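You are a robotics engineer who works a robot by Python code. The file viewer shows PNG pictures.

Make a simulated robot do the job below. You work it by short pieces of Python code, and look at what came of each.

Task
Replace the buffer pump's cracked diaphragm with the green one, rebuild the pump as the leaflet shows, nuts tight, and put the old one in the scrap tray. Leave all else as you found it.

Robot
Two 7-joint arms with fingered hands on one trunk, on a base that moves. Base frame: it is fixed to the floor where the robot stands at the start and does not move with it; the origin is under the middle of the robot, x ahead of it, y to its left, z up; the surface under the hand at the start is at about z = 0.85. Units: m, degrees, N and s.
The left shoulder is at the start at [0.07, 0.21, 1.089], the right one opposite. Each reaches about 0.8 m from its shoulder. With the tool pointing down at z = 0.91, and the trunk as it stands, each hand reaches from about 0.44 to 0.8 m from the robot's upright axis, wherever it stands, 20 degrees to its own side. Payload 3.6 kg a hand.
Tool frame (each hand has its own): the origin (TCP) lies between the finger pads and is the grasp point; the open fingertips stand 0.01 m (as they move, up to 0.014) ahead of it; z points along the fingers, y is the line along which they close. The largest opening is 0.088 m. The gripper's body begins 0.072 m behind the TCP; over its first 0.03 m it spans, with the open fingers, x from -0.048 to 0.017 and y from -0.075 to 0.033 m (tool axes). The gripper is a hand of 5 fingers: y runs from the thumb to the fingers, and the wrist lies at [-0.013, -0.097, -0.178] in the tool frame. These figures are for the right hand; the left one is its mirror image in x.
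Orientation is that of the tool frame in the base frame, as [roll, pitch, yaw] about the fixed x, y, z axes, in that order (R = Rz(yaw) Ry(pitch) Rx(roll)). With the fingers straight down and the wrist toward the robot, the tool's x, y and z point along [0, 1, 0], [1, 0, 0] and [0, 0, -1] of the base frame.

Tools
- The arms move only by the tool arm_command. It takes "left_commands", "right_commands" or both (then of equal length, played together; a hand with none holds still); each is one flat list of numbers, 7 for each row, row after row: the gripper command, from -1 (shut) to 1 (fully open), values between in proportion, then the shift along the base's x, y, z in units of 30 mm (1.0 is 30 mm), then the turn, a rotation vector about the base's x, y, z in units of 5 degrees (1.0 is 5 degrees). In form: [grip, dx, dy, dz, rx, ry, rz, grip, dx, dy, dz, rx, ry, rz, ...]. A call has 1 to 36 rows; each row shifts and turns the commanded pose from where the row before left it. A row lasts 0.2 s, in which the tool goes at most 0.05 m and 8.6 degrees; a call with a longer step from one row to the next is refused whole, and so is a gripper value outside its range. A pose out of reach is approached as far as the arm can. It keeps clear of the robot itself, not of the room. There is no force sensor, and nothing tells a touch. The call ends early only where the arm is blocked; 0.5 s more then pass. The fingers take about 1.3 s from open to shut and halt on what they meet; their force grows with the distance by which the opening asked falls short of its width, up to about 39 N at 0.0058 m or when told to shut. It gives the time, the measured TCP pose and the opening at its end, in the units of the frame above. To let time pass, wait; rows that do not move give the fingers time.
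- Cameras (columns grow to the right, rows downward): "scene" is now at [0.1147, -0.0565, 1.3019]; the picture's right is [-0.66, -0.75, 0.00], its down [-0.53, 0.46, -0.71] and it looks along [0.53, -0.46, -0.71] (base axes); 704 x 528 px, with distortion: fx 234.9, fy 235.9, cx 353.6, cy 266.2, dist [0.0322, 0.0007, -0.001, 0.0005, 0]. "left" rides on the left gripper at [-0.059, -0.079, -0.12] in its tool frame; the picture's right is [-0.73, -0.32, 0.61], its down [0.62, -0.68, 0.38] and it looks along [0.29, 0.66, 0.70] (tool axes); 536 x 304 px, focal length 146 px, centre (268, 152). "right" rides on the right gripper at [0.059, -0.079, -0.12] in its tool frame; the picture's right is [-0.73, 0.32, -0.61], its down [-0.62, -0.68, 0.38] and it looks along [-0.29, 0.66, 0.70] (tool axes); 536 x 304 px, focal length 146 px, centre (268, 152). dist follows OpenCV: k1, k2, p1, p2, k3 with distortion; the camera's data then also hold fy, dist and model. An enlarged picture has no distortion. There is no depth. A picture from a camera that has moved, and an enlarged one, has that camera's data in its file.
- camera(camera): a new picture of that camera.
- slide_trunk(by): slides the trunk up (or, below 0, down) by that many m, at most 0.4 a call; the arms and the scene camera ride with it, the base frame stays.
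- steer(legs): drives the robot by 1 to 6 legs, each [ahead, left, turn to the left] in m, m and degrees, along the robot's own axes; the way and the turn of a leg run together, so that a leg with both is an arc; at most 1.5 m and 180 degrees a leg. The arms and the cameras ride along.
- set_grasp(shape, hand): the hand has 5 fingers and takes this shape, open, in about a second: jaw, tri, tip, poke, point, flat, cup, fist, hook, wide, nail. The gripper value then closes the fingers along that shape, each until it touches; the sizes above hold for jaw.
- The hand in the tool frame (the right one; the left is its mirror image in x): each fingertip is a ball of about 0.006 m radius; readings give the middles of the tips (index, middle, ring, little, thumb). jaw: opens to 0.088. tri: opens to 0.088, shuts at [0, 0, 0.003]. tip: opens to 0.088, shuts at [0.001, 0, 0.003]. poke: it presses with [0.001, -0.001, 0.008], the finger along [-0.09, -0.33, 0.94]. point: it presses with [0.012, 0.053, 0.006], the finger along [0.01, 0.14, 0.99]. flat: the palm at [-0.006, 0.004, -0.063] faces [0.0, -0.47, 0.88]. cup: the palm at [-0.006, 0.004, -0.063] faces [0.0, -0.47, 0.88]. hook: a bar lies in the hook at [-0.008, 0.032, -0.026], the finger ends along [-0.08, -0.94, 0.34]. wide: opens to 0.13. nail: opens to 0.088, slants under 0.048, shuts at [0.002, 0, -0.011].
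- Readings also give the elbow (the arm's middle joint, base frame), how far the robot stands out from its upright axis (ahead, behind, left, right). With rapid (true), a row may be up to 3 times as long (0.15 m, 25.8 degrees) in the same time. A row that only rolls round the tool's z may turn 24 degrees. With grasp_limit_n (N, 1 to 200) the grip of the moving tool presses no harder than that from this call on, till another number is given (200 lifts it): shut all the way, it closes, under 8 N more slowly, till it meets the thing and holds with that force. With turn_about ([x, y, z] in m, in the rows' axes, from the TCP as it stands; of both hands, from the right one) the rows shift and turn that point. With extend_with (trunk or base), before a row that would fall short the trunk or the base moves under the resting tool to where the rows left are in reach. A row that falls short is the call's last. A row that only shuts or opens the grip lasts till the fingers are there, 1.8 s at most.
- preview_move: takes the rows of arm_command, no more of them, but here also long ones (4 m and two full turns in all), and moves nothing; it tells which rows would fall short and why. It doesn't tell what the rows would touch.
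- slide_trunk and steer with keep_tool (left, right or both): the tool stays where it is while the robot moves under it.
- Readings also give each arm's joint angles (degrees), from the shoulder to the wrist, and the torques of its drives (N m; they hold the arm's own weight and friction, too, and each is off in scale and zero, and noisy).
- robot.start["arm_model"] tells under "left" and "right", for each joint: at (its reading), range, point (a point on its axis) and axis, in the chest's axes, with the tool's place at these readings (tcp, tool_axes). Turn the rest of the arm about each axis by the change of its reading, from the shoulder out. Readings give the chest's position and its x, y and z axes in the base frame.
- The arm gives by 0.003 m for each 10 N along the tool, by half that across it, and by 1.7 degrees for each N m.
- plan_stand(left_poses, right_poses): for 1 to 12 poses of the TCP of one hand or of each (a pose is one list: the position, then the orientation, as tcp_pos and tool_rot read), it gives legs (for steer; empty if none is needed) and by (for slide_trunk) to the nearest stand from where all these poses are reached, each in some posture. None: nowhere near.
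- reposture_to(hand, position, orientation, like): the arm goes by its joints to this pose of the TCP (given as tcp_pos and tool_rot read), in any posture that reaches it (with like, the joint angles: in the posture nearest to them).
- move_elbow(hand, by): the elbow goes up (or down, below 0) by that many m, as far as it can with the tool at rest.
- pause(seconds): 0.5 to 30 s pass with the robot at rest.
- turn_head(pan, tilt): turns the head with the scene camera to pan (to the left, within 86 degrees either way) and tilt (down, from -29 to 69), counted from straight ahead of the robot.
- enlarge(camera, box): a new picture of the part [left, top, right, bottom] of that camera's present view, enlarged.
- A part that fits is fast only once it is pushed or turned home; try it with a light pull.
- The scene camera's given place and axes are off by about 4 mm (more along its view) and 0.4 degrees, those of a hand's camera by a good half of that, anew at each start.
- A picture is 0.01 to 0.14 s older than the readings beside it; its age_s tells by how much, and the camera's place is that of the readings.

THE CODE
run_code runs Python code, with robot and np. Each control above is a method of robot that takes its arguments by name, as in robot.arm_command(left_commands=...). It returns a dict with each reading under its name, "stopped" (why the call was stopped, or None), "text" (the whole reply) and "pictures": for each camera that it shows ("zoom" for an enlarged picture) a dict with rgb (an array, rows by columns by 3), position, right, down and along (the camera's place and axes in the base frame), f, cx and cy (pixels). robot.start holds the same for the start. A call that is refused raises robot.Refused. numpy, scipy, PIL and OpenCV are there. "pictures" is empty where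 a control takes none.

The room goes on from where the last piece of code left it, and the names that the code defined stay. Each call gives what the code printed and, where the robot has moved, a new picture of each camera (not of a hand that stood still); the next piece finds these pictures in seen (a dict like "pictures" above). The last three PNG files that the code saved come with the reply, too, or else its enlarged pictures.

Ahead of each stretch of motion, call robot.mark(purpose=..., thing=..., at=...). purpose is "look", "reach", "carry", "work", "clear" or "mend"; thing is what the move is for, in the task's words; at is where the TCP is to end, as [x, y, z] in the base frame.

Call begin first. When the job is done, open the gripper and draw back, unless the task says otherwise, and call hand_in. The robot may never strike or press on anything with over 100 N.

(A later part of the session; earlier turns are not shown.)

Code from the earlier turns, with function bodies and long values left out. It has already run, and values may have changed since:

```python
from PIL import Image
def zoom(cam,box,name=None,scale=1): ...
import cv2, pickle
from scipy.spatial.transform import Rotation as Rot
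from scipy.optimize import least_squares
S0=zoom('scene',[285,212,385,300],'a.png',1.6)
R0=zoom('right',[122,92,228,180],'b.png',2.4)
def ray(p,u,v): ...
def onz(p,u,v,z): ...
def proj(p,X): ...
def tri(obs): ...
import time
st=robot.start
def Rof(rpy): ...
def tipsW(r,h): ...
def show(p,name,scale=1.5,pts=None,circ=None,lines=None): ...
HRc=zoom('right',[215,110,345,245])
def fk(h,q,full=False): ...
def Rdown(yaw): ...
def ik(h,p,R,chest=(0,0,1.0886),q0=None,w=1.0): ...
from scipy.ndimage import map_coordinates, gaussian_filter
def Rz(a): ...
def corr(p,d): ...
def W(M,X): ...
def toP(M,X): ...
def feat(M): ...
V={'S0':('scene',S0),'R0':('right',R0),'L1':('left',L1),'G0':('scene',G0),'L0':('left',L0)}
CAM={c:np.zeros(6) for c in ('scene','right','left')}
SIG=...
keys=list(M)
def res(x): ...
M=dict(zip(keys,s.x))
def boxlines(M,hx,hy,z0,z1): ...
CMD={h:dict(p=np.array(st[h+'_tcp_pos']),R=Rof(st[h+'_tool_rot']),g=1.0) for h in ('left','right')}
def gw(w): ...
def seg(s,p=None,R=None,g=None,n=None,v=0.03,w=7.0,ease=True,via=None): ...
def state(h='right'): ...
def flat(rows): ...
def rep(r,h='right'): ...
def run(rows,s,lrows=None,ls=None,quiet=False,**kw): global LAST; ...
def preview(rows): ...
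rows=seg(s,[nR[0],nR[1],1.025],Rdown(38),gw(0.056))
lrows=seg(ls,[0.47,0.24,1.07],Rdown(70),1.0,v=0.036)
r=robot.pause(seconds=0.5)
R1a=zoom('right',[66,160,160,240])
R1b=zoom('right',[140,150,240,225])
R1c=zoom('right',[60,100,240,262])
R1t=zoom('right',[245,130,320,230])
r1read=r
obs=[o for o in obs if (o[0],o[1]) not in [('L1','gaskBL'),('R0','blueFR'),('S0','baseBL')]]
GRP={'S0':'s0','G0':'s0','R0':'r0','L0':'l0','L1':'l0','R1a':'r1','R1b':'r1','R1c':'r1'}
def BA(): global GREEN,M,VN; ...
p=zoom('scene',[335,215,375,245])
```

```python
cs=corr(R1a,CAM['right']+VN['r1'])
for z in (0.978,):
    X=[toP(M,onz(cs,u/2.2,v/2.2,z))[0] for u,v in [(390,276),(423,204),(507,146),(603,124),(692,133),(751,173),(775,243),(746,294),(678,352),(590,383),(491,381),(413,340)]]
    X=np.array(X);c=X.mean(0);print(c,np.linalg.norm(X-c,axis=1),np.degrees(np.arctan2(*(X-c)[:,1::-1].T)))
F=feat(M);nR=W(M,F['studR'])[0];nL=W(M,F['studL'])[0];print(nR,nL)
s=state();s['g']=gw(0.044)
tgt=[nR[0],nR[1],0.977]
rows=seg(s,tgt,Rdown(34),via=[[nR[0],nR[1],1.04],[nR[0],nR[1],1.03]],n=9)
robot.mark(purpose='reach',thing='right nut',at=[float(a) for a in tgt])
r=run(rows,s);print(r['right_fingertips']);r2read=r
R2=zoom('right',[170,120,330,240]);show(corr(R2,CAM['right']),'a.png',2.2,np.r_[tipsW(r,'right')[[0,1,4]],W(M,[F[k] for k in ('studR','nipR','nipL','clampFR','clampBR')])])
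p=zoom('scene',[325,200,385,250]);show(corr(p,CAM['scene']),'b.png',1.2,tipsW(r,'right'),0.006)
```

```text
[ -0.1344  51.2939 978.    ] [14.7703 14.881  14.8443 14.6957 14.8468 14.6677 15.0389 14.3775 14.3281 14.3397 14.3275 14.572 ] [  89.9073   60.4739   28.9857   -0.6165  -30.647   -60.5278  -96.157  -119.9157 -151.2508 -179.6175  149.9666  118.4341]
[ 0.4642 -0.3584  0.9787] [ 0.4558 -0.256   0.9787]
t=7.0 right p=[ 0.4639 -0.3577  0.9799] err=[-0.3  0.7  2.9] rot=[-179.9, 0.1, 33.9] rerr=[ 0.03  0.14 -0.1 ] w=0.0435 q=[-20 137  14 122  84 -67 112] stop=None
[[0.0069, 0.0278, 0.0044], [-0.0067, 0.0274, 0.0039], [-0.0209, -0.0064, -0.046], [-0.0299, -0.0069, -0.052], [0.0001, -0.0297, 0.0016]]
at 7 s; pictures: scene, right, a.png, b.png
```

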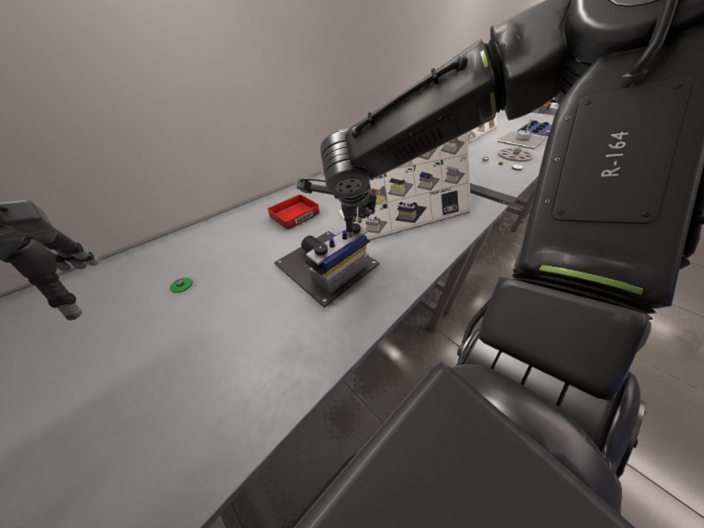

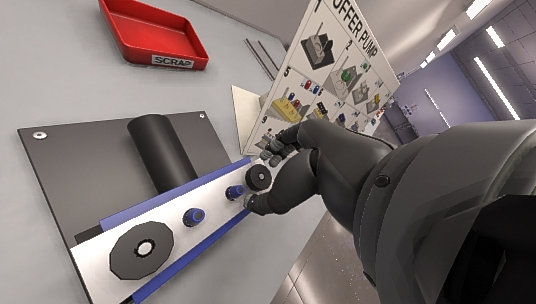

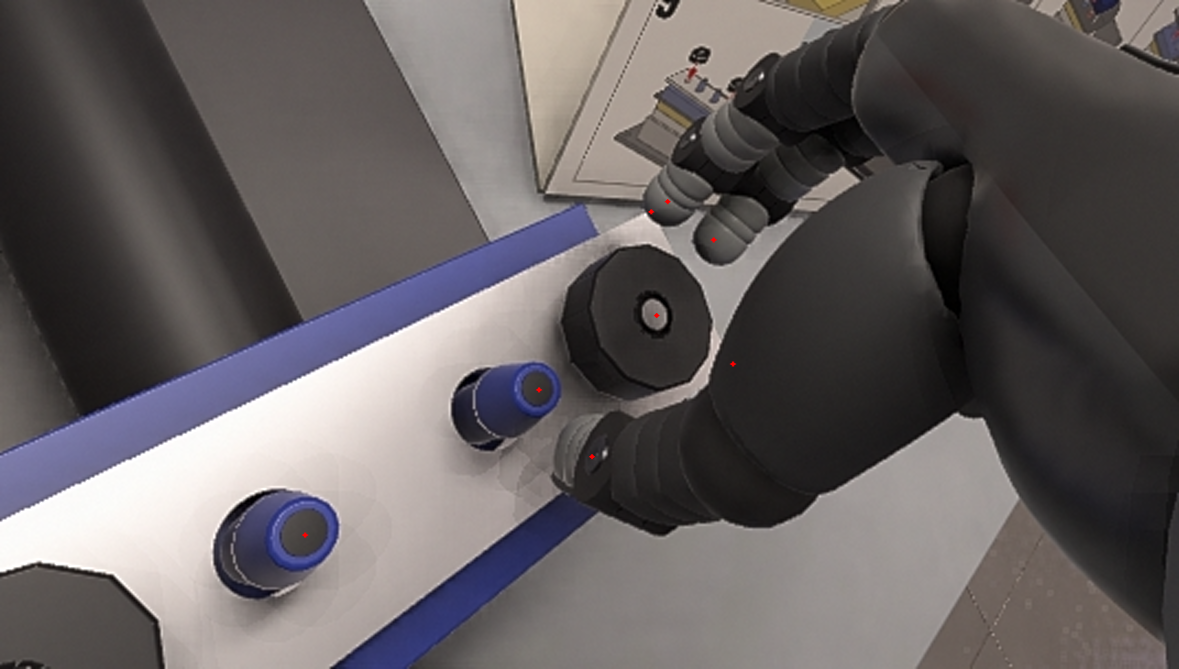

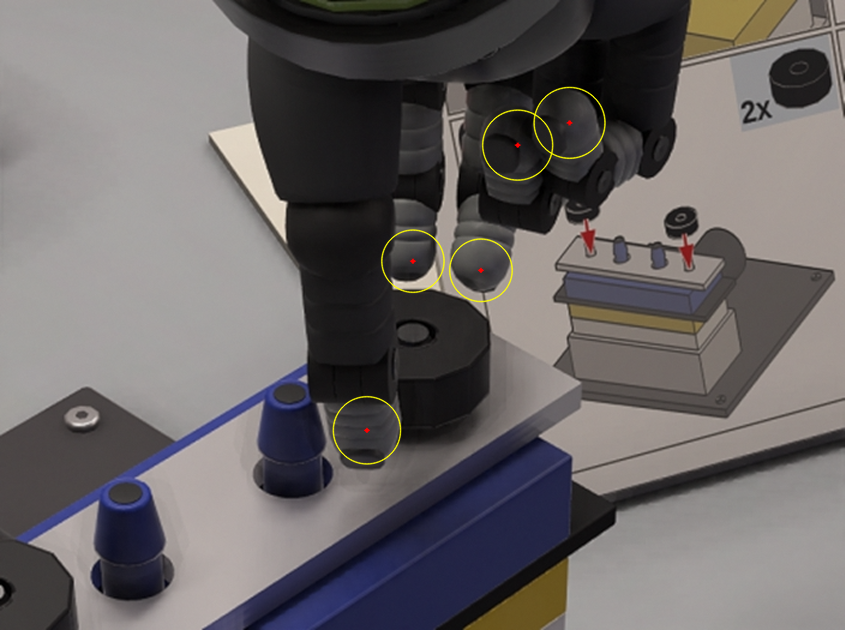

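```python
def camB(p): return np.c_[p['right'],p['down'],p['along']]
ms=[]
for rd,p in [(st,R0),(r1read,R1a),(r2read,R2)]:
    Rt=Rof(rd['right_tool_rot']);t=Rt.T@(p['position']-np.array(rd['right_tcp_pos']));B=Rt.T@camB(p);ms.append((t,B));print(t,np.degrees(Rot.from_matrix(B).as_rotvec()))
MT=np.mean([m[0] for m in ms[:2]],0);MB=Rot.from_matrix([m[1] for m in ms[:2]]).mean().as_matrix()
def tool_of(p):
    Rt=Rot.from_matrix(camB(p)@MB.T).as_matrix();return np.array(p['position'])-Rt@MT,Rt
print(tool_of(R2)[0],tool_of(seen['right'])[0])
print(robot.preview_move(right_commands=[CMD['right']['g'],0,0,0,0,0,0])['text'])
print(tipsW(r2read,'right'))
print(r2read['text'])
```

```text
[ 0.0592 -0.0776 -0.1198] [-39.2669  45.6187 136.0589]
[ 0.0592 -0.0785 -0.1201] [-39.2906  45.6447 136.2118]
[ 0.0586 -0.0804 -0.1201] [-39.3898  45.7478 136.1372]
[ 0.4621 -0.3563  0.9802] [ 0.4621 -0.3563  0.9802]
every row is in reach
right fingertips at the last pose, as now bent (base frame): [[0.484, -0.376, 0.975], [0.472, -0.384, 0.976], [0.442, -0.363, 1.025], [0.434, -0.368, 1.031], [0.446, -0.333, 0.977]]
[[ 0.4851 -0.3769  0.9754]
 [ 0.4736 -0.3842  0.976 ]
 [ 0.4431 -0.3641  1.0259]
 [ 0.4354 -0.3687  1.032 ]
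 [ 0.4474 -0.333   0.9784]]
time: 7.0
left_tcp_pos: [0.5097, 0.0755, 1.063]
left_tool_rot: [179.9, -0.2, 79.3]
left_grip_width: 0.0877
left_shape: jaw
left_fingertips: [[-0.0045, 0.0488, 0.0019], [0.009, 0.0497, 0.0032], [0.023, 0.0494, 0.0001], [0.0354, 0.0478, -0.0154], [0.0002, -0.0499, 0.0015]]
left_joint angles: [131.0, 35.9, -111.0, 110.5, 88.5, -65.3, 65.4]
left_joint torques: [11.19, 0.02, 5.59, -2.76, -0.41, 0.25, 0.22]
left_elbow: [0.2789, 0.3655, 1.2577]
right_tcp_pos: [0.4639, -0.3577, 0.9799]
right_tool_rot: [-179.9, 0.1, 33.9]
right_grip_width: 0.0435
right_shape: tri
right_fingertips: [[0.0069, 0.0278, 0.0044], [-0.0067, 0.0274, 0.0039], [-0.0209, -0.0064, -0.046], [-0.0299, -0.0069, -0.052], [0.0001, -0.0297, 0.0016]]
right_joint angles: [-19.9, 137.4, 13.6, 122.1, 84.1, -67.0, 112.0]
right_joint torques: [6.71, 9.87, 3.11, -2.9, -0.25, -0.14, -0.05]
right_elbow: [0.174, -0.415, 1.2986]
right joints allow a turn about the tool's z of: [30.0, -160.0]
trunk travel left (down, up): [-0.626, 0.314]
robot x, y, heading: [0.0003, 0.0007, -0.1]
stands out: [0.576, 0.267, 0.434, 0.494]
chest position: [0.0031, -0.0038, 1.0895]
chest axes: [[1.0, 0.0, -0.0021], [0.0001, 1.0, 0.0033], [0.0021, -0.0033, 1.0]]
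head pan, tilt: [-41.1, 44.8]
at 7 s; pictures: scene
```

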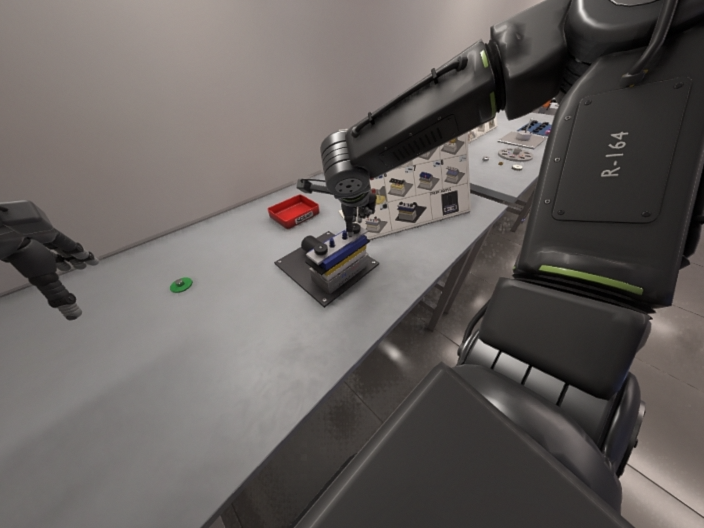

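```python
CMD['right']['p']=CMD['right']['p']+[0,0,0.0022]
s=state();rows=seg(s,[nR[0],nR[1],0.976],n=1)+[[-1,0,0,0,0,0,0]];s['g']=-1
robot.mark(purpose='work',thing='right nut',at=[float(nR[0]),float(nR[1]),0.976])
r=run(rows,s,grasp_limit_n=30);print(r['right_fingertips'],r['right_joint torques'])
R3=zoom('right',[215,135,305,225]);show(corr(R3,CAM['right']),'a.png',2.2,np.r_[tipsW(r,'right')[[0,1,4]],W(M,[F[k] for k in ('studR','nipR')])]);r3read=r
print(Rof(r['right_tool_rot']).T@(R3['position']-np.array(r['right_tcp_pos'])))
p=zoom('scene',[325,200,385,250]);show(corr(p,CAM['scene']),'b.png',1.2,tipsW(r,'right'),0.006)
```

```text
t=9.2 right p=[ 0.463  -0.356   0.9761] err=[-1.2  2.4  0.1] rot=[-179.9, 0.1, 33.9] rerr=[ 0.03  0.14 -0.1 ] w=0.0214 q=[-20 137  14 122  84 -67 112] stop=None
[[0.0068, 0.0168, 0.003], [-0.0084, 0.0191, 0.0029], [-0.0211, -0.0056, -0.0514], [-0.0298, -0.0071, -0.0558], [0.0012, -0.0154, 0.0016]] [6.37, 9.71, 2.46, -3.59, -0.38, -0.53, -0.1]
[ 0.0598 -0.0779 -0.1207]
at 9 s; pictures: scene, right, a.png, b.png
```

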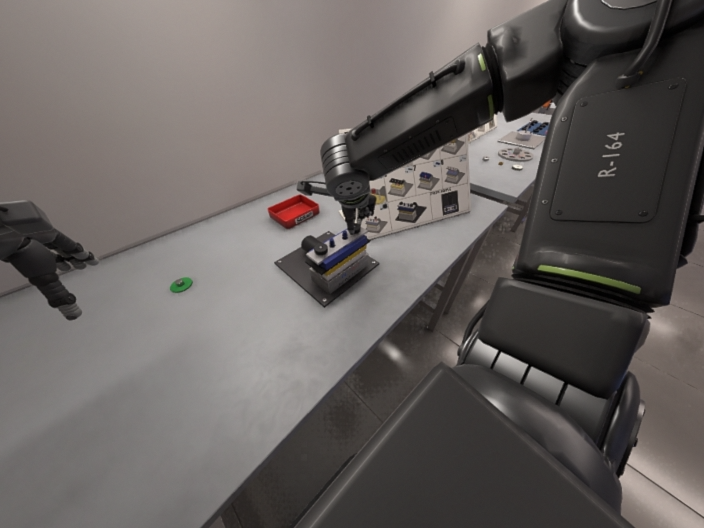

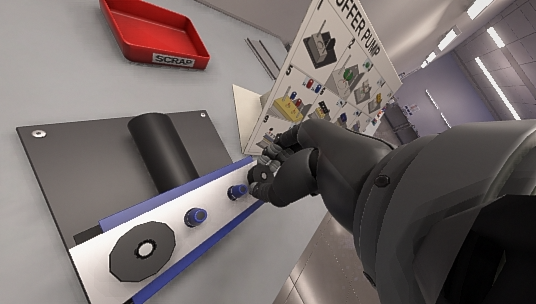

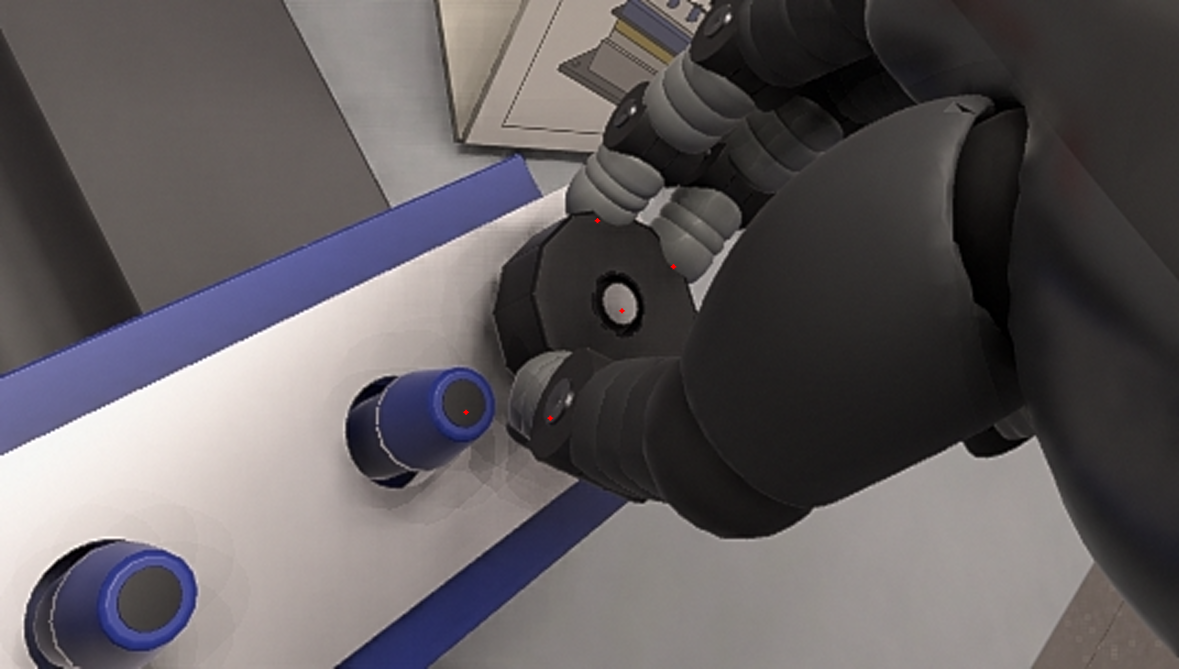

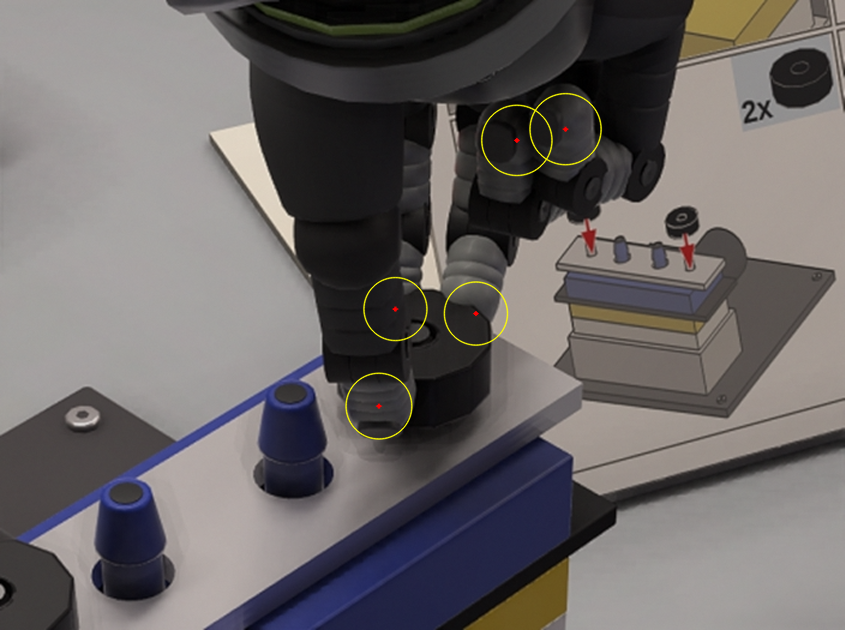

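```python
s=state();rows=seg(s,[nR[0],nR[1],0.9764],Rdown(141),n=8)
print(np.array(rows).round(2)[:,-1])
r=run(rows,s);print(r['right_fingertips'],r['right_joint torques'])
R4=zoom('right',[215,135,305,225]);show(corr(R4,CAM['right']),'a.png',2.2,np.r_[tipsW(r,'right')[[0,1,4]],W(M,[F[k] for k in ('studR','nipR')])]);r4read=r
print(Rof(r['right_tool_rot']).T@(R4['position']-np.array(r['right_tcp_pos'])))
p=zoom('scene',[335,212,375,242]);show(corr(p,CAM['scene']),'b.png',1.2)
```

```text
[1.62 2.52 3.13 3.43 3.43 3.13 2.52 1.62]
t=11.3 right p=[ 0.4616 -0.3583  0.976 ] err=[-2.6  0.1 -0.4] rot=[179.4, 0.0, 140.6] rerr=[ 0.46 -0.38 -0.4 ] w=0.0186 q=[-18 104  20 104 126 -56 -40] stop=None
[[0.0076, 0.0144, 0.003], [-0.009, 0.0163, 0.0026], [-0.021, -0.0036, -0.055], [-0.0304, -0.0038, -0.0585], [0.0027, -0.0158, 0.0018]] [6.57, 16.92, 6.58, -1.44, 0.83, 1.88, -0.1]
[ 0.059  -0.0783 -0.1202]
at 11 s; pictures: scene, right, a.png, b.png
```

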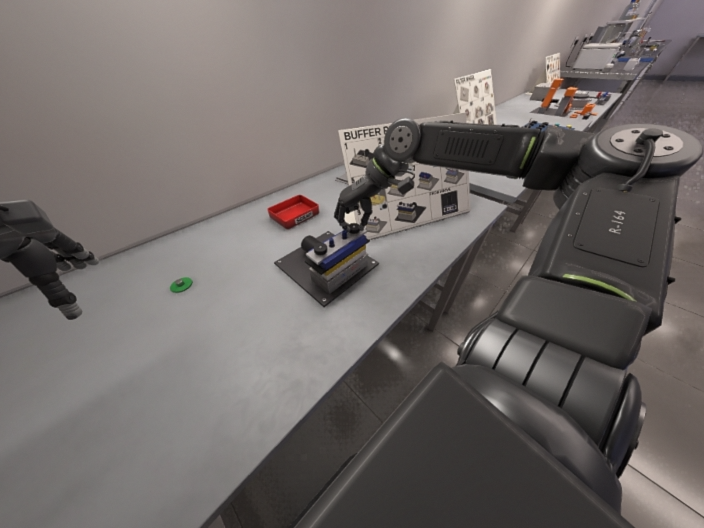

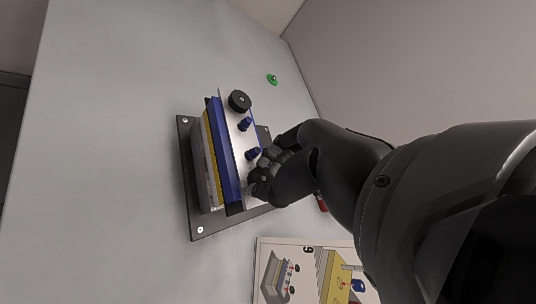

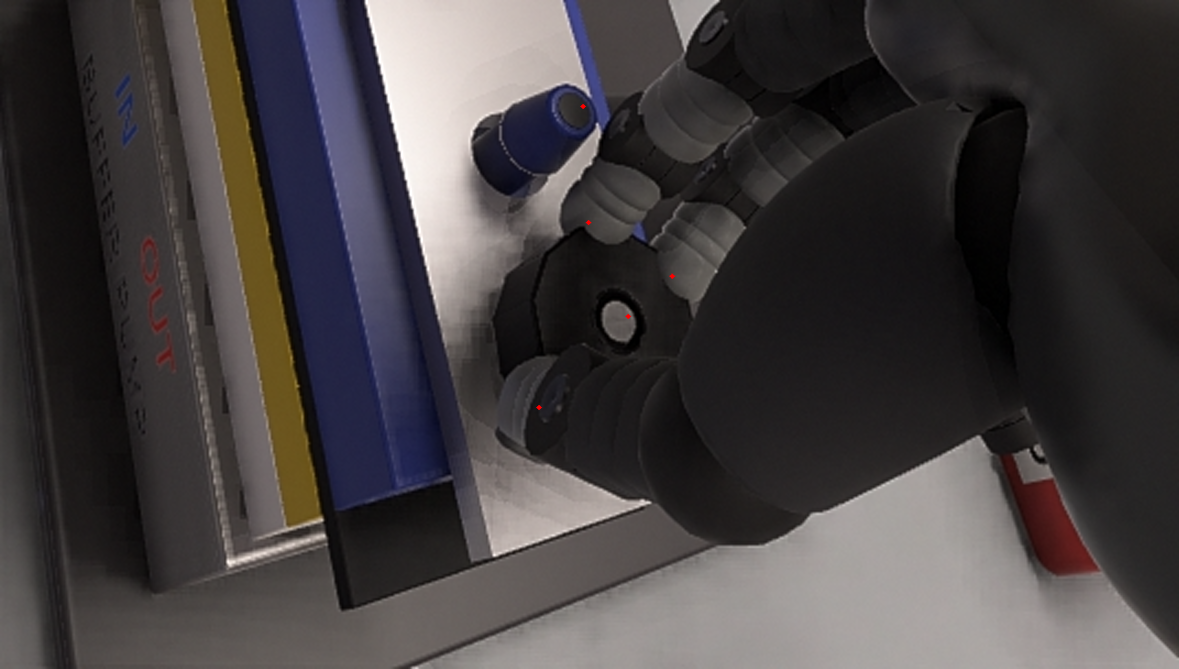

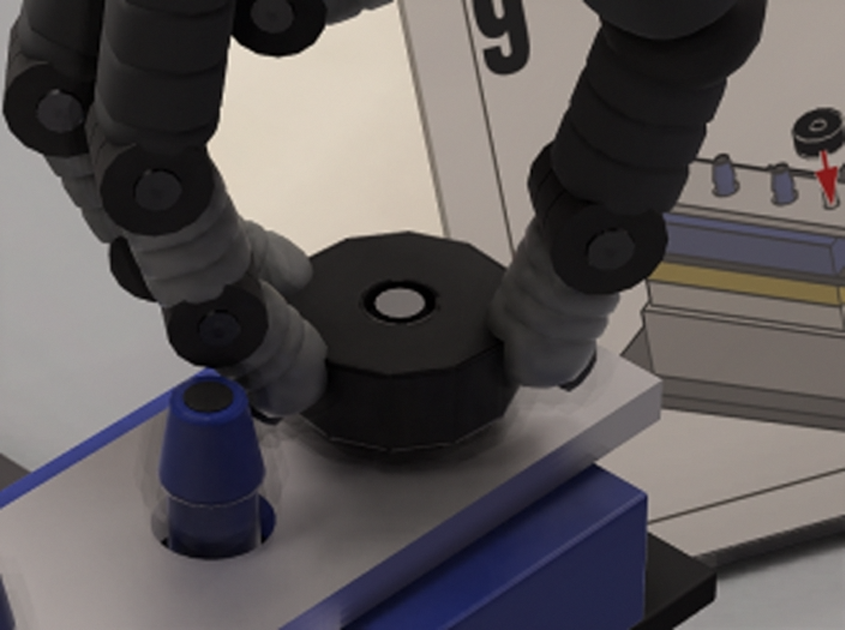

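```python
lib3=r'''
def Tm(R,t):
    T=np.eye(4);T[:3,:3]=R;T[:3,3]=t;return T
def ap(T,X): return np.atleast_2d(X)@T[:3,:3].T+T[:3,3]
def Tpump(M): return Tm(Rz(M['yaw']),np.array([M['px'],M['py'],0])/1000)
def Td(d): return Tm(Rot.from_rotvec(np.radians(d[3:6])).as_matrix(),np.array(d[:3])/1000)
# prims: dict(kind,T,dims(mm),edges,name)
def Box(T,hx,hy,z0,z1,name,edges='tbv',cx=0,cy=0): return dict(k='box',T=T,lo=np.array([cx-hx,cy-hy,z0])/1000,hi=np.array([cx+hx,cy+hy,z1])/1000,name=name,e=edges)
def Cap(a,b,r): return dict(k='cap',a=np.array(a),b=np.array(b),r=r,e='',name='cap')
def Cyl(T,x,y,r,z0,z1,name,edges=''): return dict(k='cyl',T=T,c=np.array([x,y])/1000,r=r/1000,z0=z0/1000,z1=z1/1000,name=name,e=edges)
def Circ(T,x,y,r,z,name): return dict(k='circ',T=T,c=np.array([x,y])/1000,r=r/1000,z1=z/1000,name=name,e='t')
def samples(pr,cam):
    X=[];D=[]
    if not pr['e']: return np.zeros((0,3)),np.zeros((0,3))
    if pr['k']=='box':
        lo,hi=pr['lo'],pr['hi'];c=np.array([[lo[0],lo[1]],[hi[0],lo[1]],[hi[0],hi[1]],[lo[0],hi[1]]])
        for i in range(4):
            a,b=c[i],c[(i+1)%4];n=30 if i%2 else 16;t=(np.arange(n)+1)/(n+1)
            for ch,z in (('t',hi[2]),('b',lo[2])):
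                if ch in pr['e']: X.append(np.c_[a+np.outer(t,b-a),[z]*n]);D.append(np.tile(np.r_[(b-a)/np.linalg.norm(b-a),0],(n,1)))
            if 'v' in pr['e']:
                t=(np.arange(5)+1)/6;X.append(np.c_[np.tile(a,(5,1)),lo[2]+t*(hi[2]-lo[2])]);D.append(np.tile([0,0,1.],(5,1)))
    else:
        n=pr.get('n',20);a=np.arange(n)*2*np.pi/n
        for ch,z in (('t','z1'),('b','z0')):
            if ch in pr['e']:
                X.append(np.c_[pr['c'][0]+pr['r']*np.cos(a),pr['c'][1]+pr['r']*np.sin(a),[pr[z]]*n]);D.append(np.c_[-np.sin(a),np.cos(a),0*a])
        if 's' in pr['e']:
            o=ap(np.linalg.inv(pr['T']),cam['position'])[0,:2]-pr['c'];b=np.arctan2(o[1],o[0]);da=np.arccos(min(1,pr['r']/np.linalg.norm(o)));t=(np.arange(14)+1)/15
            for a in (b-da,b+da):
                X.append(np.c_[np.tile(pr['c']+pr['r']*np.array([np.cos(a),np.sin(a)]),(14,1)),pr['z0']+t*(pr['z1']-pr['z0'])]);D.append(np.tile([0,0,1.],(14,1)))
    return ap(pr['T'],np.vstack(X)),np.vstack(D)@pr['T'][:3,:3].T
def hidden(X,o,prims,owner):
    h=np.zeros(len(X),bool)
    for j,pr in enumerate(prims):
        if pr['k']=='circ': continue
        if pr['k']=='cap':
            for t in np.linspace(0,1,7):
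                c=pr['a']*(1-t)+pr['b']*t;d=X-o;L=np.linalg.norm(d,axis=1);s=np.clip(d@(c-o)/L**2,0,1)
                h|=np.linalg.norm(o+d*s[:,None]-c,axis=1)<pr['r']
            continue
        Ti=np.linalg.inv(pr['T']);x=ap(Ti,X);oo=ap(Ti,o)[0];d=oo-x;d/=np.linalg.norm(d,axis=1)[:,None];d[np.abs(d)<1e-9]=1e-9
        if pr['k']=='box':
            e=0.0002;t1=(pr['lo']+e-x)/d;t2=(pr['hi']-e-x)/d;a=np.minimum(t1,t2).max(1);b=np.maximum(t1,t2).min(1)
        else:
            r=pr['r']+np.where(owner==j,-0.0002,0.0007);q=x[:,:2]-pr['c'];A=(d[:,:2]**2).sum(1);B=(q*d[:,:2]).sum(1);C=(q**2).sum(1)-r**2;di=B*B-A*C;sq=np.sqrt(np.maximum(di,0))
            t1=(pr['z0']+.0002-x[:,2])/d[:,2];t2=(pr['z1']-.0002-x[:,2])/d[:,2]
            a=np.maximum((-B-sq)/A,np.minimum(t1,t2));b=np.minimum((-B+sq)/A,np.maximum(t1,t2));b[di<0]=-1
        h|=(b>np.maximum(a,0))
    return h
def handcaps(rd,h='right'):
    T=Tm(Rof(rd[h+'_tool_rot']),np.array(rd[h+'_tcp_pos']));tp=np.array(rd[h+'_fingertips']);c=[]
    th=tp[4];m=(th+[0,-0.043,-0.075])/2+[0,-0.004,0]
    c+=[(th,m,.012),(m,[0.002,-0.04,-0.08],.018)]
    for i,x in enumerate([0.008,-0.008,-0.022,-0.036]):
        m=np.array([x,max(tp[i][1]+0.008,0.033),-0.035]);c+=[(tp[i],m,.0105),(m,[x,0.022,-0.07],.011)]
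    c+=[([-0.012,0.0,-0.085],[-0.013,-0.05,-0.125],.034),([-0.013,-0.05,-0.125],[-0.013,-0.097,-0.178],.042)]
    return [Cap(ap(T,a)[0],ap(T,b)[0],r) for a,b,r in c]
_G={}
def gimg(p):
    k=id(p['rgb'])
    if k not in _G: _G[k]=(p['rgb'],[gaussian_filter(np.sqrt(p['rgb'][:,:,c].astype(float)+8)*16,0.7) for c in range(3)])
    return _G[k][1]
def allsamples(cam,prims):
    S=[samples(pr,cam) for pr in prims]
    return np.vstack([s[0] for s in S]),np.vstack([s[1] for s in S]),np.concatenate([[j]*len(s[0]) for j,s in enumerate(S)]).astype(int)
def match(cam,prims,rad_mm,thr=2.0):
    X,D,ow=allsamples(cam,prims);z=(X-cam['position'])@cam['along'];uv=proj(cam,X);H,Wd=cam['rgb'].shape[:2]
    ok=(z>0.02)&(uv[:,0]>6)&(uv[:,0]<Wd-6)&(uv[:,1]>6)&(uv[:,1]<H-6)&~hidden(X,cam['position'],prims,ow)
    idx=np.where(ok)[0]
    if not len(idx): return idx,np.zeros((0,2)),np.zeros((0,2)),np.zeros(0),ow[idx]
    t=proj(cam,X[idx]+D[idx]*1e-4)-uv[idx];t/=np.linalg.norm(t,axis=1)[:,None]+1e-12;n=np.c_[-t[:,1],t[:,0]]
    ppm=cam['f']/z[idx]/1000;rad=np.maximum(rad_mm*ppm,1.6);Rm=int(np.ceil(rad.max()))+2;s=np.arange(-Rm,Rm+.01,0.25)
    prof=np.zeros((3,len(idx),len(s)))
    for k in (-2,-1,0,1,2):
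        q=uv[idx][:,None,:]+s[None,:,None]*n[:,None,:]+k*t[:,None,:]-0.5
        for c,im in enumerate(gimg(cam)): prof[c]+=map_coordinates(im,[q[...,1],q[...,0]],order=1,mode='nearest')/5
    from scipy.ndimage import gaussian_filter1d
    g=np.sqrt((gaussian_filter1d(prof,2,axis=2,order=1)**2).mean(0))*4
    pk=(g>=np.roll(g,1,1))&(g>np.roll(g,-1,1))&(np.abs(s)[None]<=rad[:,None])
    sc=g*pk*np.exp(-0.7*(s[None]/rad[:,None])**2);j=sc.argmax(1);ii=np.arange(len(idx));good=(sc[ii,j]>0)&(g[ii,j]>thr)
    j=np.clip(j,1,len(s)-2);a,b,c=g[ii,j-1],g[ii,j],g[ii,j+1];off=s[j]+0.25*0.5*(a-c)/np.minimum(a-2*b+c,-1e-9)
    return idx[good],(uv[idx]+off[:,None]*n)[good],n[good],ppm[good],ow[idx][good]
def efit(build,x0,sig,rads=(2.5,1.5,0.8,0.6),prior=None,verbose=True,thr=2.0):
    """build(x)->list of (cam,prims)"""
    x=np.array(x0,float);prior=x.copy() if prior is None else np.array(prior,float);sig=np.array(sig,float)
    for rad in rads:
        ms=[match(c,p,rad,thr) for c,p in build(x)]
        def res(x):
            r=[]
            for (c,p),(idx,uv,n,ppm,ow) in zip(build(x),ms):
                if len(idx):
                    e=((proj(c,allsamples(c,p)[0][idx])-uv)*n).sum(1)/np.maximum(0.5,ppm*0.1)
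                    k=max(1,rad*1.2);r.append(np.sign(e)*k*np.sqrt(np.log1p((e/k)**2))*0.5)
            return np.concatenate(r+[(x-prior)/sig])
        s=least_squares(res,x,x_scale=np.minimum(sig,1),diff_step=None,max_nfev=12);x=s.x
    sd=np.sqrt(np.diag(np.linalg.inv(s.jac.T@s.jac)))
    if verbose: print('n',[len(m[0]) for m in ms],'rms',round(float(np.sqrt(np.mean((2*s.fun[:-len(x)])**2))),2))
    return x,sd
def draw(cam,prims,name,scale=2,rad=0.6):
    im=cv2.resize(np.ascontiguousarray(cam['rgb']),None,fx=scale,fy=scale,interpolation=cv2.INTER_CUBIC)
    X,D,ow=allsamples(cam,prims);ok=~hidden(X,cam['position'],prims,ow)&((X-cam['position'])@cam['along']>0.02);m=set(match(cam,prims,rad)[0])
    for i in np.where(ok)[0]:
        uv=proj(cam,X[i])[0]
        if np.all(np.abs(uv)<4000): cv2.circle(im,tuple(int(round((c*scale-.5)*16)) for c in uv),20,(0,255,0) if i in m else (255,0,255),-1,cv2.LINE_AA,4)
    Image.fromarray(im).save(name)
def pumpprims(M,parts=('white','yellow','gasket','blue','clamp','nutL','nutR')):
    T=Tpump(M);P=[Box(T,M['bx'],M['by'],M['zp'],M['zb'],'base','')]
    for x in (M['sx0'],M['sx1']):
        for y in (-M['sy'],M['sy']): P.append(Circ(T,x,y,M['rsc'],M['zsc'],'screw'))
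    Ty=T@Tm(Rot.from_euler('y',90,degrees=True).as_matrix(),[0,0,(M['zp']+20)/1000]);P.append(Cyl(Ty,0,0,21,33,125,'motor'))
    if 'white' in parts: P.append(Box(T,M['hx'],M['hy'],M['zb'],M['zw'],'white','tv'))
    if 'yellow' in parts: P.append(Box(T,M['hx'],M['hy'],M['zw'],M['zy'],'yellow','v'))
    if 'gasket' in parts: P.append(Box(T,M['gx'],M['gy'],M['zy'],M['zg'],'gasket','tb'))
    if 'blue' in parts:
        P.append(Box(T,M['hx'],M['hy'],M['zg'],M['zh'],'blue','tv'))
        for y in (-M['n'],M['n']): P+=[Cyl(T,0,y,6,M['zh'],M['zn']-1,'nip'),Circ(T,0,y,M['rn'],M['zn'],'niptop')]
    if 'clamp' in parts: P.append(Box(T,M['cx'],M['cy'],M['zh'],M['zc'],'clamp','tb'))
    for nm,y in (('nutL',M['s']),('nutR',-M['s'])):
        if nm in parts: P.append(Cyl(T,0,y,15,M['zc'],M['zs']-0.5,nm))
        P.append(Circ(T,0,y,M['rs'],M['zs'],'studtop'))
    return P
'''
exec(lib3)
R4b=zoom('right',[165,80,300,245]);R4c=zoom('right',[185,80,275,170])
M.update(rsc=5.0,rn=2.7,rs=2.8)
VIEWS=[('scene',[S0],st),('right',[R0],st),('right',[R1a,R1b,R1c],r1read),('right',[R2],r2read),('right',[R3],r3read),('right',[R4,R4b,R4c],r4read)]
t0=time.time();VN2=[]
for cam,ps,rd in VIEWS:
    hc=handcaps(rd)
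    x,sd=efit(lambda x:[(corr(p,CAM[cam]+x),pumpprims(M)+hc) for p in ps],np.zeros(6),[1,1,1,.15,.15,.15]);print(x,sd);VN2.append(x)
print(time.time()-t0)
draw(corr(R4b,CAM['right']+VN2[-1]),pumpprims(M)+handcaps(r4read),'a.png',2.4)
draw(corr(S0,CAM['scene']+VN2[0]),pumpprims(M),'b.png',1.6)
draw(corr(R1c,CAM['right']+VN2[2]),pumpprims(M)+handcaps(r1read),'c.png',2.4)
```

```text
n [430] rms 0.93
[-0.8781  0.7628  2.7624  0.1329  0.042   0.1312] [0.5655 0.4027 0.391  0.0426 0.06   0.0408]
n [393] rms 0.72
[-0.4275 -0.4753  1.2813 -0.037  -0.0354  0.0144] [0.4035 0.433  0.3622 0.0726 0.0796 0.0551]
n [201, 286, 436] rms 0.97
[-0.1301  2.2854 -0.0237  0.5168 -0.0458  0.3339] [0.2214 0.201  0.1654 0.0452 0.0608 0.0428]
n [125] rms 0.72
[ 0.2195  0.2427  0.1658 -0.003   0.0327  0.058 ] [0.3398 0.3165 0.2551 0.1102 0.1232 0.1048]
n [102] rms 0.94
[ 0.0756  1.103   0.4753 -0.0361  0.007   0.0171] [0.3331 0.3121 0.2459 0.1083 0.1214 0.1166]
n [173, 352, 246] rms 0.86
[ 0.9977 -0.2762  0.4875  0.1313  0.0626  0.1737] [0.1915 0.2526 0.146  0.0724 0.062  0.0423]
9.568152666091919
at 11 s; pictures: a.png, b.png, c.png
```

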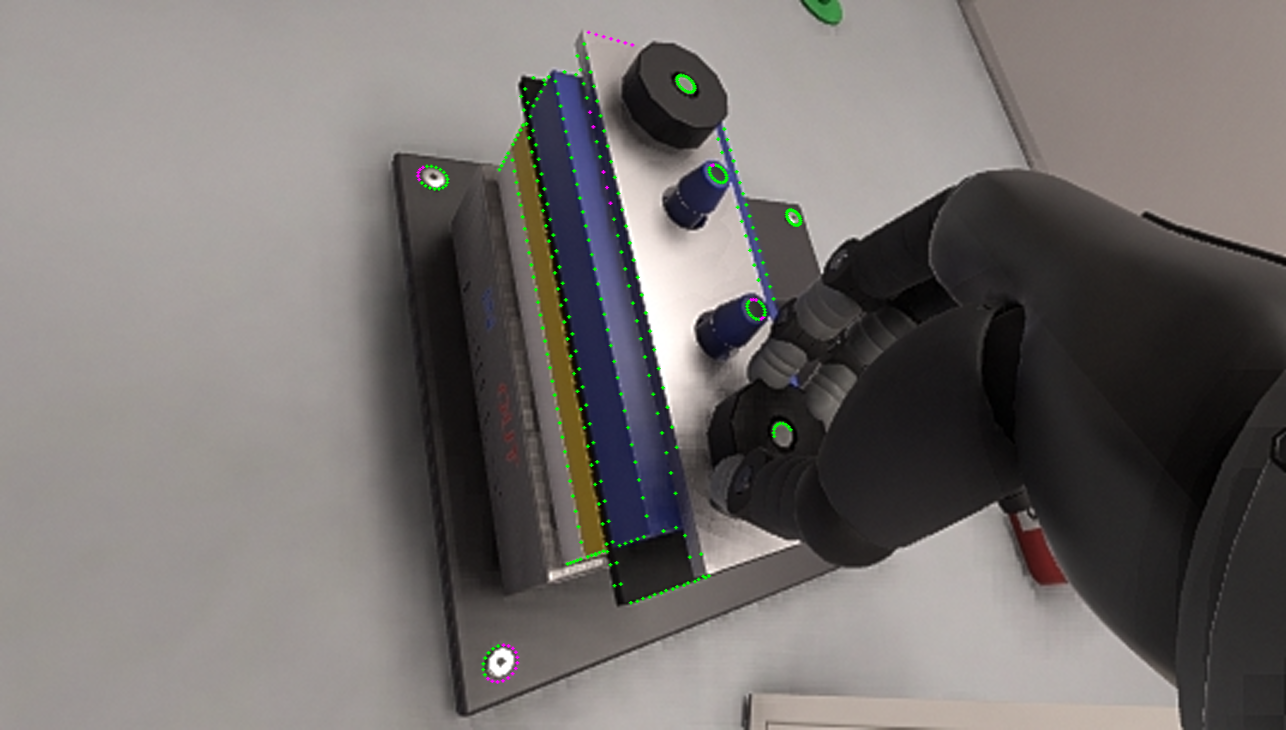

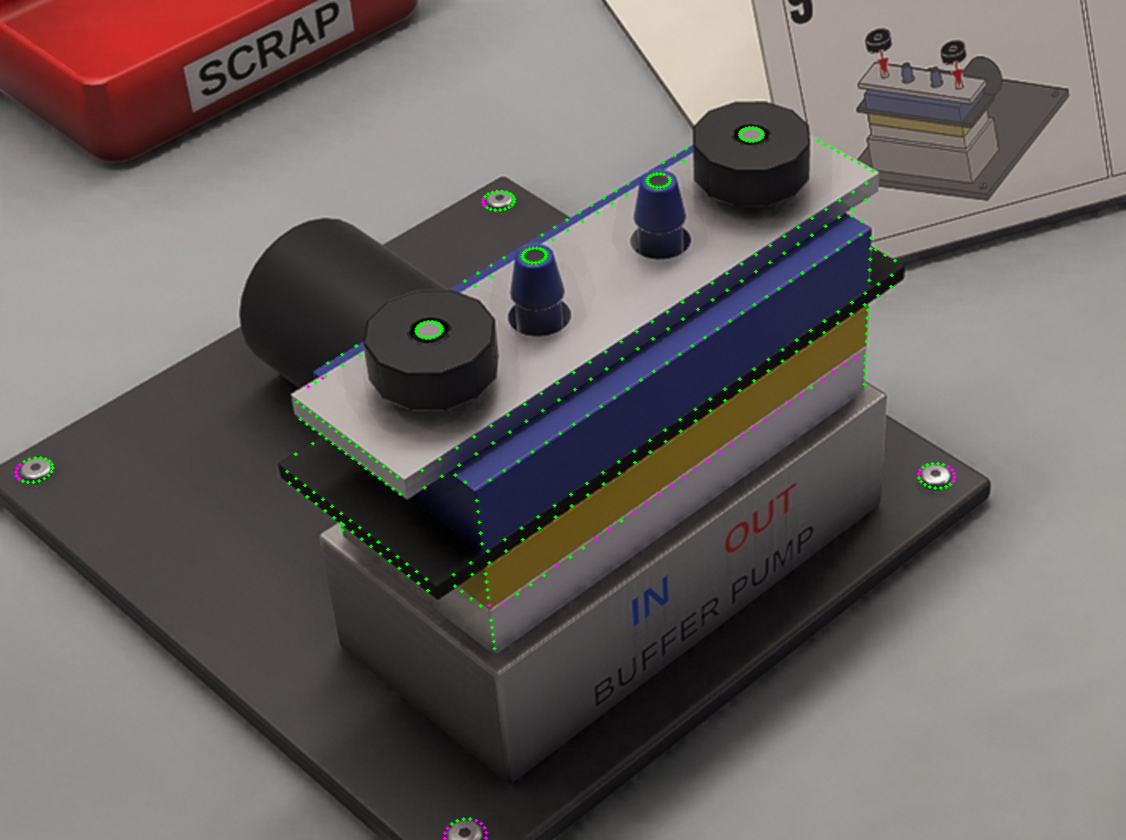

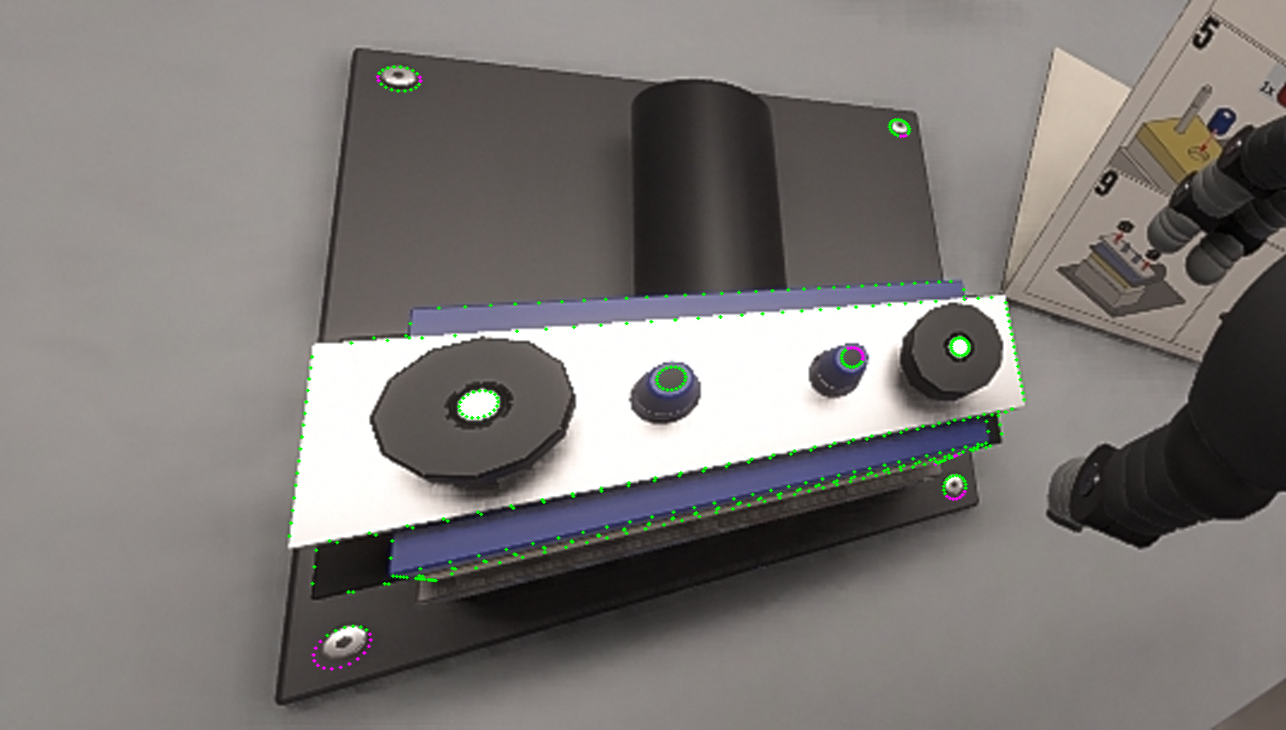

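```python
M.update(rsc=4.0,rn=2.5,rs=2.7,zsc=863.3)
mk=['px','py','yaw','zw','zy','zg','zh','zc','zs','zn','zsc','hx','hy','gx','gy','cx','cy','s','n','sx0','sx1','sy','rsc','rn','rs']
HC=[handcaps(v[2]) for v in VIEWS]
def unpackJ(x):
    m=dict(M);m.update(zip(mk,x));n=len(mk);return m,{'scene':x[n:n+6],'right':x[n+6:n+12]},x[n+12:].reshape(-1,6)
def buildJ(x):
    m,c,vn=unpackJ(x);P=pumpprims(m)
    return [(corr(p,c[cam]+vn[i]),P+HC[i]) for i,(cam,ps,rd) in enumerate(VIEWS) for p in ps]
vn0=np.zeros((len(VIEWS),6));vn0[3]=VN2[3];vn0[4]=VN2[4];vn0[5]=VN2[5]
x0=np.r_[[M[k] for k in mk],CAM['scene'],CAM['right'],vn0.ravel()]
pr=x0.copy();pr[len(mk):]=0
sig=np.r_[[5]*len(mk),SIG['scene'],SIG['right']*1.3,np.tile([.5,.5,.5,.07,.07,.07],len(VIEWS))]
t0=time.time();x,sd=efit(buildJ,x0,sig,rads=(1.5,0.9,0.6),prior=pr);print(time.time()-t0)
m,c,vn=unpackJ(x);print({k:round(float(m[k]),2) for k in mk});print(sd[:10]);print(c);print(vn)
```

```text
n [471, 422, 211, 314, 468, 125, 100, 166, 370, 267] rms 0.64
77.75947380065918
{'px': 459.74, 'py': -307.68, 'yaw': 4.75, 'zw': 917.36, 'zy': 932.24, 'zg': 936.51, 'zh': 956.17, 'zc': 962.05, 'zs': 977.04, 'zn': 979.95, 'zsc': 861.97, 'hx': 28.32, 'hy': 65.57, 'gx': 28.91, 'gy': 79.35, 'cx': 19.95, 'cy': 77.56, 's': 51.67, 'n': 19.87, 'sx0': -37.76, 'sx1': 146.78, 'sy': 87.29, 'rsc': 3.74, 'rn': 2.93, 'rs': 3.04}
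[0.3943 0.4111 0.1333 1.3255 1.3127 1.3083 1.2933 1.2895 1.2832 1.2818]
{'scene': array([-3.4017, -1.7885,  2.8326,  0.145 , -0.0716,  0.0892]), 'right': array([ 1.9207,  2.3232, -3.6866,  0.0662, -0.101 ,  0.0187])}
[[-0.1361 -0.0715  0.0443  0.0114 -0.0056  0.007 ]
 [ 0.0502  0.2307  0.1106 -0.0338 -0.0151 -0.0352]
 [ 0.018  -0.3552 -0.1378 -0.0266 -0.0154 -0.0579]
 [-0.0679 -0.2115 -0.0072  0.0115  0.0059  0.0178]
 [-0.0772  0.6591  0.211   0.0049 -0.0356 -0.0264]
 [ 0.2031 -0.1704 -0.2892  0.0525  0.0472  0.1041]]
at 11 s; pictures: none, as the robot has not moved
```

```python
M=m;CAM.update(c);M['zb']=M['zw']-14.8;M['zp']=M['zsc']-1
ms=[]
for rd,p in [(st,R0),(r1read,R1a),(r2read,R2),(r3read,R3),(r4read,R4)]:
    Rt=Rof(rd['right_tool_rot']);ms.append((Rt.T@(p['position']-np.array(rd['right_tcp_pos'])),Rt.T@camB(p)))
MT=np.mean([a[0] for a in ms],0);MB=Rot.from_matrix([a[1] for a in ms]).mean().as_matrix();print(MT)
def mountT():
    return Tm(MB,MT)@Td(CAM['right'])
def camT(c): return Tm(camB(c),c['position'])
def truetool(c): return camT(c)@np.linalg.inv(mountT())
def rpy(T): return Rot.from_matrix(T[:3,:3]).as_euler('xyz',degrees=True).round(2)
for i in range(1,6):
    T=truetool(corr(VIEWS[i][1][0],CAM['right']+vn[i]));print(T[:3,3],rpy(T),VIEWS[i][2]['right_tcp_pos'],VIEWS[i][2]['right_tool_rot'])
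print(CMD['right']['p'])
F=feat(M);nR=W(M,F['studR'])[0];nL=W(M,F['studL'])[0];print(nR,nL)
def tipsT(T,rd): return ap(T,np.array(rd['right_fingertips']))
c1=corr(R1t,CAM['right']);show(c1,'a.png',2.2,tipsT(truetool(c1),r1read),0.0055)
c1=corr(R2,CAM['right']);show(c1,'b.png',2.2,tipsT(truetool(c1),r2read),0.0055)
c1=corr(HRc,CAM['right']);show(c1,'c.png',2.2,tipsT(truetool(c1),st),0.0055)
```

```text
[ 0.0592 -0.0786 -0.1202]
[ 0.3819 -0.4225  1.1225] [-179.92   -0.03   89.98] [0.3811, -0.4224, 1.1231] [-180.0, 0.0, 89.9]
[ 0.4434 -0.3748  1.0511] [-179.44    0.03   52.06] [0.4431, -0.3751, 1.0511] [-179.5, 0.1, 52.1]
[ 0.4627 -0.3566  0.9799] [180.     0.04  33.84] [0.4639, -0.3577, 0.9799] [-179.9, 0.1, 33.9]
[ 0.4633 -0.3562  0.9762] [-179.96    0.12   33.82] [0.463, -0.356, 0.9761] [-179.9, 0.1, 33.9]
[ 0.462  -0.3582  0.9765] [179.43   0.12 140.71] [0.4616, -0.3583, 0.976] [179.4, 0.0, 140.6]
[ 0.4642 -0.3584  0.9764]
[ 0.464  -0.3592  0.977 ] [ 0.4555 -0.2562  0.977 ]
at 11 s; pictures: a.png, b.png, c.png
```

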